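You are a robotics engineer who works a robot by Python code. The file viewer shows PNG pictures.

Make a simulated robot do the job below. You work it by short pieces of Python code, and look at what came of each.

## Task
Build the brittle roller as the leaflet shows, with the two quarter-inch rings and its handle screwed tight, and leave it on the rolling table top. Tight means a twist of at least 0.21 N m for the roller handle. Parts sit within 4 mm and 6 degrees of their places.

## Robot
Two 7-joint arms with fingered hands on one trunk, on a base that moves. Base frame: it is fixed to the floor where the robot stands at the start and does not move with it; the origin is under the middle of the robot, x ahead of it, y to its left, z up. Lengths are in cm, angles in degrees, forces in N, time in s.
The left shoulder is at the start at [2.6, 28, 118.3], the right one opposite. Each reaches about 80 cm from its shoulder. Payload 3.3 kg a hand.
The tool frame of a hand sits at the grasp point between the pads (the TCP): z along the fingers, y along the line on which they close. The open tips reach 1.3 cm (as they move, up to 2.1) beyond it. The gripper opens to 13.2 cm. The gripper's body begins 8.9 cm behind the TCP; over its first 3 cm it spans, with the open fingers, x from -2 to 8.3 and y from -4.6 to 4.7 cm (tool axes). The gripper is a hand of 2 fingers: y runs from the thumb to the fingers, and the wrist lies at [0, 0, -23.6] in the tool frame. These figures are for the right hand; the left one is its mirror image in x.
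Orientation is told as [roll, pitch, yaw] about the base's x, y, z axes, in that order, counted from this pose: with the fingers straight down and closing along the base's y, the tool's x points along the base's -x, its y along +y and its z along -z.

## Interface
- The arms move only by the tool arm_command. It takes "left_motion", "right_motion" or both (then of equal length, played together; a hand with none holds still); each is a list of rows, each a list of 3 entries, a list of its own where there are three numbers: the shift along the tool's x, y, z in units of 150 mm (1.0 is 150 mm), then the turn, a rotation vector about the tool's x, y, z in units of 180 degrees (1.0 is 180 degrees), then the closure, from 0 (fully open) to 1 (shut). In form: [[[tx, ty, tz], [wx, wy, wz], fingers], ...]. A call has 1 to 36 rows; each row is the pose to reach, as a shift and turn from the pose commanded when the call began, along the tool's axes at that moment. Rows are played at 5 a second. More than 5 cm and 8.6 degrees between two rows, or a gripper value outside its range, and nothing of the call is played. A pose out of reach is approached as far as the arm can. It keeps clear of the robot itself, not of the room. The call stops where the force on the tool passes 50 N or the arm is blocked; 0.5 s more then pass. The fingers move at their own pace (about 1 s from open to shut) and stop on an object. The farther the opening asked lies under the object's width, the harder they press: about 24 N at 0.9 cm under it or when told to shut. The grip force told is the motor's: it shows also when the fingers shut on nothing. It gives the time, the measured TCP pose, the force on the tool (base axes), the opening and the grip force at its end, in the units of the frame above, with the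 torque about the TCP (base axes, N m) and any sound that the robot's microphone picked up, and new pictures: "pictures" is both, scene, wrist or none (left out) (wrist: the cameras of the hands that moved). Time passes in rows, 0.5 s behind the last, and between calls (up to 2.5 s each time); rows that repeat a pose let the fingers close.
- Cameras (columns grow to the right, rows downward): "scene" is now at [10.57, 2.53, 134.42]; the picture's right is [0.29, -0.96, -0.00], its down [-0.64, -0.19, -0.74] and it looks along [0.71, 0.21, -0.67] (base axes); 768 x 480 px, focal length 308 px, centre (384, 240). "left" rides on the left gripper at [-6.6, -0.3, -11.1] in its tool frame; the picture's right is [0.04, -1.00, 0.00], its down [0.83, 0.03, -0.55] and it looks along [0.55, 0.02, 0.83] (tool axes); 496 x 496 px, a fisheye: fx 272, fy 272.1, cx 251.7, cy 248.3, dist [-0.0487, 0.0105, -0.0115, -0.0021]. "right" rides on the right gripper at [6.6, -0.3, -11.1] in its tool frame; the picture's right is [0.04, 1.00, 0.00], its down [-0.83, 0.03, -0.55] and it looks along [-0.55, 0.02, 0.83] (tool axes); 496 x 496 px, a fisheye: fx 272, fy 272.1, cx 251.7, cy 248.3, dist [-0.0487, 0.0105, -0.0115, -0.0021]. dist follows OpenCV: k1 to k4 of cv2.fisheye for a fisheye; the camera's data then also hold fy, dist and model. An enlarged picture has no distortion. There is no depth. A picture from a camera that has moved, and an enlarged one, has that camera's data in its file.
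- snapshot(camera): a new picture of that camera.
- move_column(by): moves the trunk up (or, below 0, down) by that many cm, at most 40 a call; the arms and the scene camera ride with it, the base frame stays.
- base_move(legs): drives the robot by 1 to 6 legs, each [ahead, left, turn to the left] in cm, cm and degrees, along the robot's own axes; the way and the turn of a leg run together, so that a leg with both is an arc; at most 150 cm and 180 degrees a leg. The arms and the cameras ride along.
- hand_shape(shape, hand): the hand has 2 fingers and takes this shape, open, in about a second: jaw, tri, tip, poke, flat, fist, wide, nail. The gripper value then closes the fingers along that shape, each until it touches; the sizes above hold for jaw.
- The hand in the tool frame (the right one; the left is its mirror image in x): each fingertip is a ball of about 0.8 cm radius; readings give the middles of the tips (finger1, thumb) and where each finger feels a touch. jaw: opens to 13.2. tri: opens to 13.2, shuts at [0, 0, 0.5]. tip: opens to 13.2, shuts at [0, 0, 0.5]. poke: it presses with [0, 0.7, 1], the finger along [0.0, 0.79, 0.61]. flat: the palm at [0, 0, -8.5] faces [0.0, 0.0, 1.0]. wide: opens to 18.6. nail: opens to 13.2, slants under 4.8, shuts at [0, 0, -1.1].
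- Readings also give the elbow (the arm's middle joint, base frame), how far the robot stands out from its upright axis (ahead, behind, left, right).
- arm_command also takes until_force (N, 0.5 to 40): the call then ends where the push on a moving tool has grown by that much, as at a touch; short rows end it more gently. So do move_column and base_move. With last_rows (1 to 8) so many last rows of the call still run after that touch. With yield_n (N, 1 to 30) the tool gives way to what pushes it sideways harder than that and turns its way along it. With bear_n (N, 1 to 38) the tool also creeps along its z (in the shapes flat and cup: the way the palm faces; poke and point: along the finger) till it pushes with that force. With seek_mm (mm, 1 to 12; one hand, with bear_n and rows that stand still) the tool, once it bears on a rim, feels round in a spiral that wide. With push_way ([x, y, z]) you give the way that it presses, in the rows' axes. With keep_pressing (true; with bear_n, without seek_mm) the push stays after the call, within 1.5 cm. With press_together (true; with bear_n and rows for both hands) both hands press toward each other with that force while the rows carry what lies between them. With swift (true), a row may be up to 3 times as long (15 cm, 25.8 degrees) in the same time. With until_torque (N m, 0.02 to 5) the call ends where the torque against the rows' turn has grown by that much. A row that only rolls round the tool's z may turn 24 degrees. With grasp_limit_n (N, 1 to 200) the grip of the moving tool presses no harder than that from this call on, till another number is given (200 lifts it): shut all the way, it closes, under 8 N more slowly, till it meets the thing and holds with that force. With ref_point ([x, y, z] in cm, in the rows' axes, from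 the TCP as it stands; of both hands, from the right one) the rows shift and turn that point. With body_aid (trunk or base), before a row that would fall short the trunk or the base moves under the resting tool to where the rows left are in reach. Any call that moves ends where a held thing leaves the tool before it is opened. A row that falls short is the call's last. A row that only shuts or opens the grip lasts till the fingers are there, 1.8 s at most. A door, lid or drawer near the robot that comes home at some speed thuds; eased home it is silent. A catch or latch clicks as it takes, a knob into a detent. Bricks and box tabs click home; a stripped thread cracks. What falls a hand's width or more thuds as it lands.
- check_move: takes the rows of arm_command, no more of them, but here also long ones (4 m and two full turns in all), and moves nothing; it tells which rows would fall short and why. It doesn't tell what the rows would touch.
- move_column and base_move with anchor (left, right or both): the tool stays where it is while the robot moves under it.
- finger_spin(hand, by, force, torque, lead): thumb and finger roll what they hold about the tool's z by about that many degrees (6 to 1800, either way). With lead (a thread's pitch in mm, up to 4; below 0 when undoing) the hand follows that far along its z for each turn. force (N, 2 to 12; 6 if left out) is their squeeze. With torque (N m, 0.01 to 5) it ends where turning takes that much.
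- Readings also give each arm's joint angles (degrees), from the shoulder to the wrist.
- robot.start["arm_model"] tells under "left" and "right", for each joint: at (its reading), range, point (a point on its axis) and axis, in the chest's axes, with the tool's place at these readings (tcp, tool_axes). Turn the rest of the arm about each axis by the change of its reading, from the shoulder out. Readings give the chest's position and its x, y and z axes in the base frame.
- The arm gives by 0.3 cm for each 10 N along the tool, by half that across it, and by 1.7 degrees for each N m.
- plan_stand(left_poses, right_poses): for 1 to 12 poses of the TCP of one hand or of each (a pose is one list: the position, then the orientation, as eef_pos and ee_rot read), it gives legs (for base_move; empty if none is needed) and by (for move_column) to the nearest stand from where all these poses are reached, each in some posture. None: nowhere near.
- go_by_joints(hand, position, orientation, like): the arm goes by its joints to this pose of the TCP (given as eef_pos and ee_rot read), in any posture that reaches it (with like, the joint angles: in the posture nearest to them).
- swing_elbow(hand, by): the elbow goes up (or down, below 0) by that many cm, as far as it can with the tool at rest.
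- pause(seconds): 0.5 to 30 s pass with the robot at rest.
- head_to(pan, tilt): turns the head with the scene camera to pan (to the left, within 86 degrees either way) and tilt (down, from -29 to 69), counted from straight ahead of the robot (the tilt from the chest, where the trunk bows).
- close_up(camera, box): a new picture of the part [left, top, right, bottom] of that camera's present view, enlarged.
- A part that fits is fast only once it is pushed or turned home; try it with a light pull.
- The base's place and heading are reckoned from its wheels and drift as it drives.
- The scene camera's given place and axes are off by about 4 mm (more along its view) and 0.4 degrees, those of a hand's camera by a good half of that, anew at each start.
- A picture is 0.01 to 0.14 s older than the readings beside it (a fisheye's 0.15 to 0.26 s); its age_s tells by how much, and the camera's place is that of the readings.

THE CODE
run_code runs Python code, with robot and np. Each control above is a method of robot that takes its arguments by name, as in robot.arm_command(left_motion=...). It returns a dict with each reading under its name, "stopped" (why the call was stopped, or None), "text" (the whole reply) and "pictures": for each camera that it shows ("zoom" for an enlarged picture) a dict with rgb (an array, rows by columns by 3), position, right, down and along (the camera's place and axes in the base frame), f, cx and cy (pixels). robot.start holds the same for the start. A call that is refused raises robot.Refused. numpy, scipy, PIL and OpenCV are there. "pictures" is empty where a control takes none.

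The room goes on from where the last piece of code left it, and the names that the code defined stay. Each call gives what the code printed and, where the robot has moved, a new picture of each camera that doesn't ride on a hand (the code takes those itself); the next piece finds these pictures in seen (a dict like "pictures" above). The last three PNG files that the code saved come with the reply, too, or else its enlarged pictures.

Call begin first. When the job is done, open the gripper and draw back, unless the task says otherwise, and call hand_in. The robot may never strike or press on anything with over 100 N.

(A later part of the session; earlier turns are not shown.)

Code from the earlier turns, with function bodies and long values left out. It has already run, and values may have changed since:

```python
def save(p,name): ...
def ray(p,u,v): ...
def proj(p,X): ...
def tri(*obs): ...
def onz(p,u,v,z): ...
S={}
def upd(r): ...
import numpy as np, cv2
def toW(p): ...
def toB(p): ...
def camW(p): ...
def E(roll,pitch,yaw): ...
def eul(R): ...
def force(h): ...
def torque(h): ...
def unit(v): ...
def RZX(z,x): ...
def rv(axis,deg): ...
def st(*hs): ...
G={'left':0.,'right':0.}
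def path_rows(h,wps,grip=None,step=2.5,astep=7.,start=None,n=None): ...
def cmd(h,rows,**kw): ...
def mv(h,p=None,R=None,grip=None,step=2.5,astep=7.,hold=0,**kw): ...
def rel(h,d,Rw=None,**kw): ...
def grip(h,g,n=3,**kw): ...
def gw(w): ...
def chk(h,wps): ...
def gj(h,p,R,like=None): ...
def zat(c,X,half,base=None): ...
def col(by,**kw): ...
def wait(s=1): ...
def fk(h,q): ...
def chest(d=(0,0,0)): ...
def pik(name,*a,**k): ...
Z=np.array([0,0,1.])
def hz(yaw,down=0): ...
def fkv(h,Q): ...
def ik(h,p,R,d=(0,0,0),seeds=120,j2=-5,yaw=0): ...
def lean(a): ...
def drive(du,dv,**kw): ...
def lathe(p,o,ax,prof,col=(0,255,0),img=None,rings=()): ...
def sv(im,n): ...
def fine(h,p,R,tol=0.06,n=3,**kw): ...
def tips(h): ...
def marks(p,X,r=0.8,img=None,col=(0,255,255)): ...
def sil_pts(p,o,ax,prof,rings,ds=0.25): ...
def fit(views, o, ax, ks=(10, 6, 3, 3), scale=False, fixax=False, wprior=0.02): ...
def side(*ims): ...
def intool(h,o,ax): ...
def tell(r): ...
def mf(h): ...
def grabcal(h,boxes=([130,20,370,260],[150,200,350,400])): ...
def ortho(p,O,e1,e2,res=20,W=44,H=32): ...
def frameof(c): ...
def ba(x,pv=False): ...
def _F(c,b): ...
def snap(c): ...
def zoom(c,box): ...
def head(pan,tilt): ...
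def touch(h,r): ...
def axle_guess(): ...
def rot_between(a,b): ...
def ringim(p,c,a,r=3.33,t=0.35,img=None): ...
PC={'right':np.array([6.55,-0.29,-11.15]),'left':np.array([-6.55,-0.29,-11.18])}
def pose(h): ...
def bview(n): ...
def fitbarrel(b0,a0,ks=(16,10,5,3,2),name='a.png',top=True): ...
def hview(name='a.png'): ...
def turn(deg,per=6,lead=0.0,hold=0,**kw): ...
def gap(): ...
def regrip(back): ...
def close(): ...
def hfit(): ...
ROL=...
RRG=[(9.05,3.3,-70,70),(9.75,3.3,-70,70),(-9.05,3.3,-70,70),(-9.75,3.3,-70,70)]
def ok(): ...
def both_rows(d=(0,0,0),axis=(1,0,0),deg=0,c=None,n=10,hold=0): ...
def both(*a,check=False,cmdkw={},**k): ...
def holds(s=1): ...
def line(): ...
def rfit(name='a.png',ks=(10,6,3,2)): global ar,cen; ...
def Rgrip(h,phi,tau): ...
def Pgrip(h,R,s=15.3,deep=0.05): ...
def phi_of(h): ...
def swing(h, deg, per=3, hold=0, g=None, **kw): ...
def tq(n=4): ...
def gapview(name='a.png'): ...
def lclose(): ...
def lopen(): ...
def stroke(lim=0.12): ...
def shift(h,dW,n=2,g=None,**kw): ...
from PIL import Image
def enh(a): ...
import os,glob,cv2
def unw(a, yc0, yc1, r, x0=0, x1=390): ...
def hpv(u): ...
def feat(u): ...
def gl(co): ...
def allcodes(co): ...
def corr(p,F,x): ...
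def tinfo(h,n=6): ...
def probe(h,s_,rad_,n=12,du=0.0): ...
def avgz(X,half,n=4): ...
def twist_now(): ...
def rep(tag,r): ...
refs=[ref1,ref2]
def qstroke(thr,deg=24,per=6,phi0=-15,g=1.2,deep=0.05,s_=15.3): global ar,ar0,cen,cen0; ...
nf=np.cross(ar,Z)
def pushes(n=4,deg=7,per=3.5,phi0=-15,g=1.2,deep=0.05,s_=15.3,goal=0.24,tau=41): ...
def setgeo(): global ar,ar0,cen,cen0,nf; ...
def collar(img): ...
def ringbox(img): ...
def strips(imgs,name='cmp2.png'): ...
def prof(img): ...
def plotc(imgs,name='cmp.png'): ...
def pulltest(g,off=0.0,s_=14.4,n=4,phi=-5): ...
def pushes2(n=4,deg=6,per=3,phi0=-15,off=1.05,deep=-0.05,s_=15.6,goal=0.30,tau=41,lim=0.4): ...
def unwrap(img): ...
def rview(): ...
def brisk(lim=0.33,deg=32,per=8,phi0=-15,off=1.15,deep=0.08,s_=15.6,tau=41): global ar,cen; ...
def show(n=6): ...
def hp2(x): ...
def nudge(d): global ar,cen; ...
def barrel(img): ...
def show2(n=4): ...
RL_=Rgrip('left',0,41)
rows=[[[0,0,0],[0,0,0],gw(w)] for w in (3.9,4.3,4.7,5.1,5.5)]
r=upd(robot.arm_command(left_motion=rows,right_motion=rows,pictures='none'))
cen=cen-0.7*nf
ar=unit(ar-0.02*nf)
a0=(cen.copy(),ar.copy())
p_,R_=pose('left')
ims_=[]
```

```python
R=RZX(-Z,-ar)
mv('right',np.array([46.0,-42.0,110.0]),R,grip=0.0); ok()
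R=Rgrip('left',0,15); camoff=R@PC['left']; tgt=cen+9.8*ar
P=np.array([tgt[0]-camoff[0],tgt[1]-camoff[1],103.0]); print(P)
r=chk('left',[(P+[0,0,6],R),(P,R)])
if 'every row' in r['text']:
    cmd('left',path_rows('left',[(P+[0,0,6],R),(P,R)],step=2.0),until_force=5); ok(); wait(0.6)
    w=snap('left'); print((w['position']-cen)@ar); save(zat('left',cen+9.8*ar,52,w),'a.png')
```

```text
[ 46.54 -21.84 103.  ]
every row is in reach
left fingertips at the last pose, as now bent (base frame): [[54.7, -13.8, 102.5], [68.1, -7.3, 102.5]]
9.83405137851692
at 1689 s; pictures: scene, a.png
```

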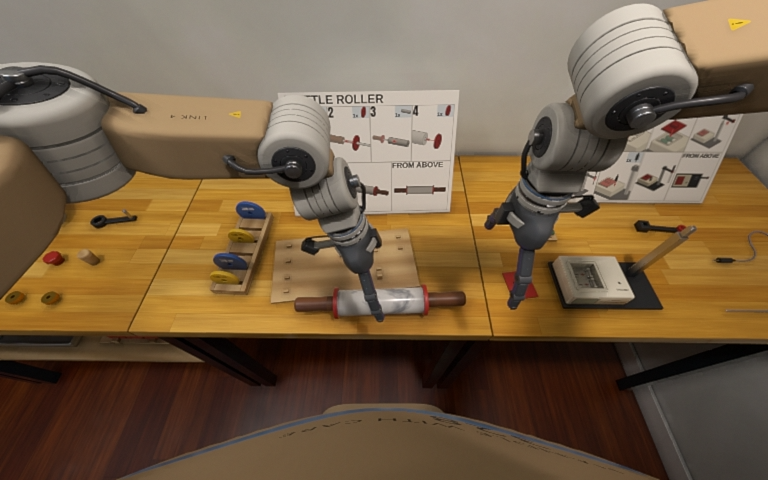

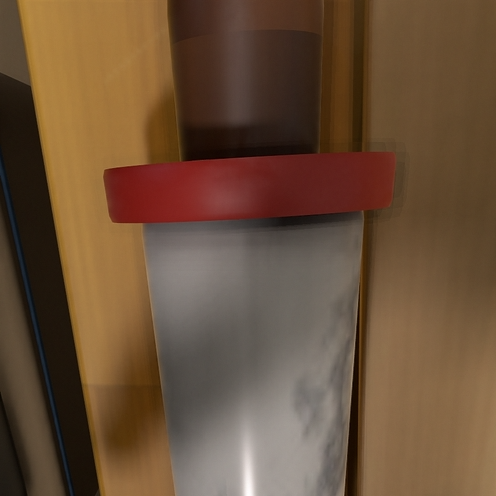

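```python
p_,R_=pose('left')
wps=[(p_+[0,0,9],R_),(np.array([44.0,10.0,114.0]),R_)]
r=chk('left',wps); cmd('left',path_rows('left',wps,step=2.0),until_force=5); ok()
p_,R_=pose('right'); wps=[(np.array([42.0,-52.0,116.0]),R_)]
r=chk('right',wps)
if 'every row' in r['text']: cmd('right',path_rows('right',wps,step=2.0),until_force=5); ok()
sc=snap('scene'); z0=zat('scene',cen,95,sc)
wait(20)
sc=snap('scene'); z1=zat('scene',cen,95,sc)
c_,a_,im_=fit([(z0,ROL,RRG)],cen,ar,ks=(6,3,2)); c2_,a2_,im_=fit([(z1,ROL,RRG)],cen,ar,ks=(6,3,2))
save(zoom('scene',[195,190,485,350]),'a.png'); save(zoom('scene',[270,85,470,220]),'b.png'); st('left','right')
```

```text
every row is in reach
left fingertips at the last pose, as now bent (base frame): [[39.5, 14.2, 113.7], [52.9, 20.7, 113.8]]
every row is in reach
right fingertips at the last pose, as now bent (base frame): [[62.7, -42.8, 115.5], [76.1, -36.4, 115.6]]
fit o [ 46.99 -22.39  90.88] ax [-0.0216, 0.9995, -0.0237] scale 1.000 med res 0.25
fit o [ 46.97 -22.4   90.92] ax [-0.02, 0.9994, -0.0264] scale 1.000 med res 0.24
left p [ 43.88   9.85 114.31] x [0.026, -0.964, 0.265] z [0.002, -0.265, -0.964] F [0.2  0.46 0.1 ] T [-0.01  0.01 -0.01] w 13.12 gf 0.1 q [116.9, 64.0, -111.9, 118.2, -73.8, 19.9, -32.3]
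right p [ 42.2  -52.05 116.03] x [0.036, -0.999, -0.004] z [-0.001, 0.004, -1.0] F [-0.36 -0.06  0.  ] T [ 0.01 -0.03  0.02] w 13.05 gf 0.0 q [128.2, 43.9, -120.8, 127.7, -71.3, 19.1, -12.5]
at 1732 s; pictures: scene, a.png, b.png
```

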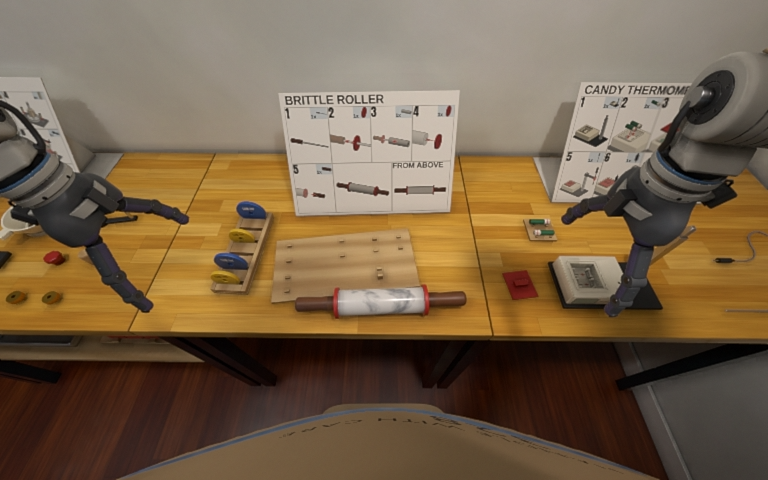

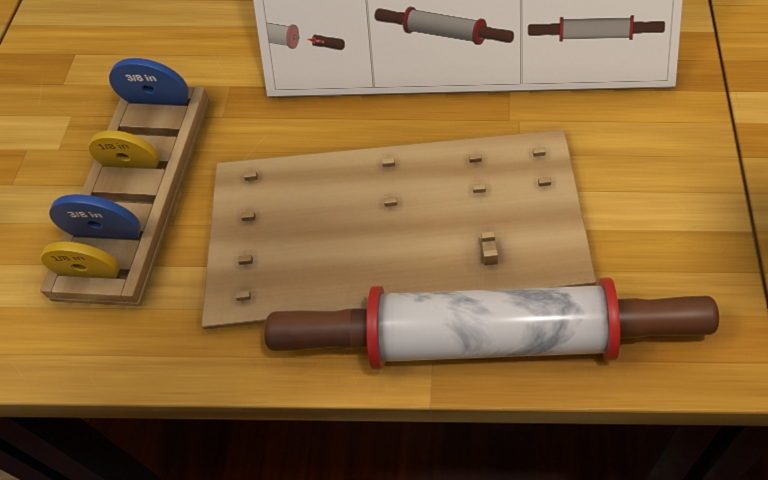

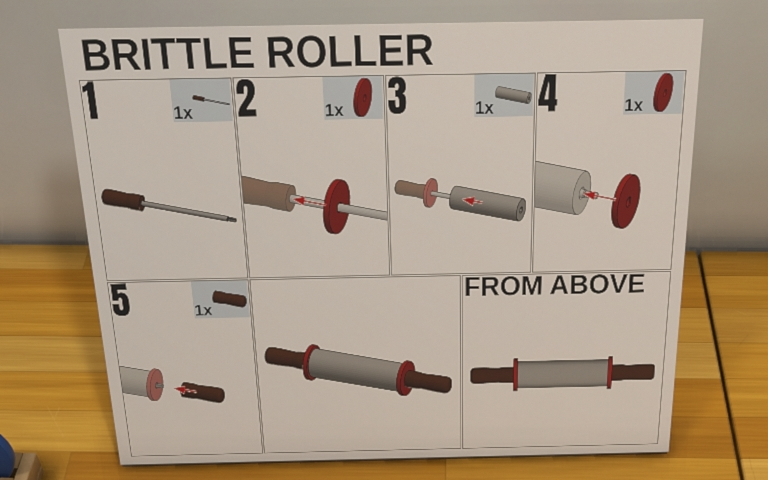

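Request:
hand_in()

```text
Handed in.
```

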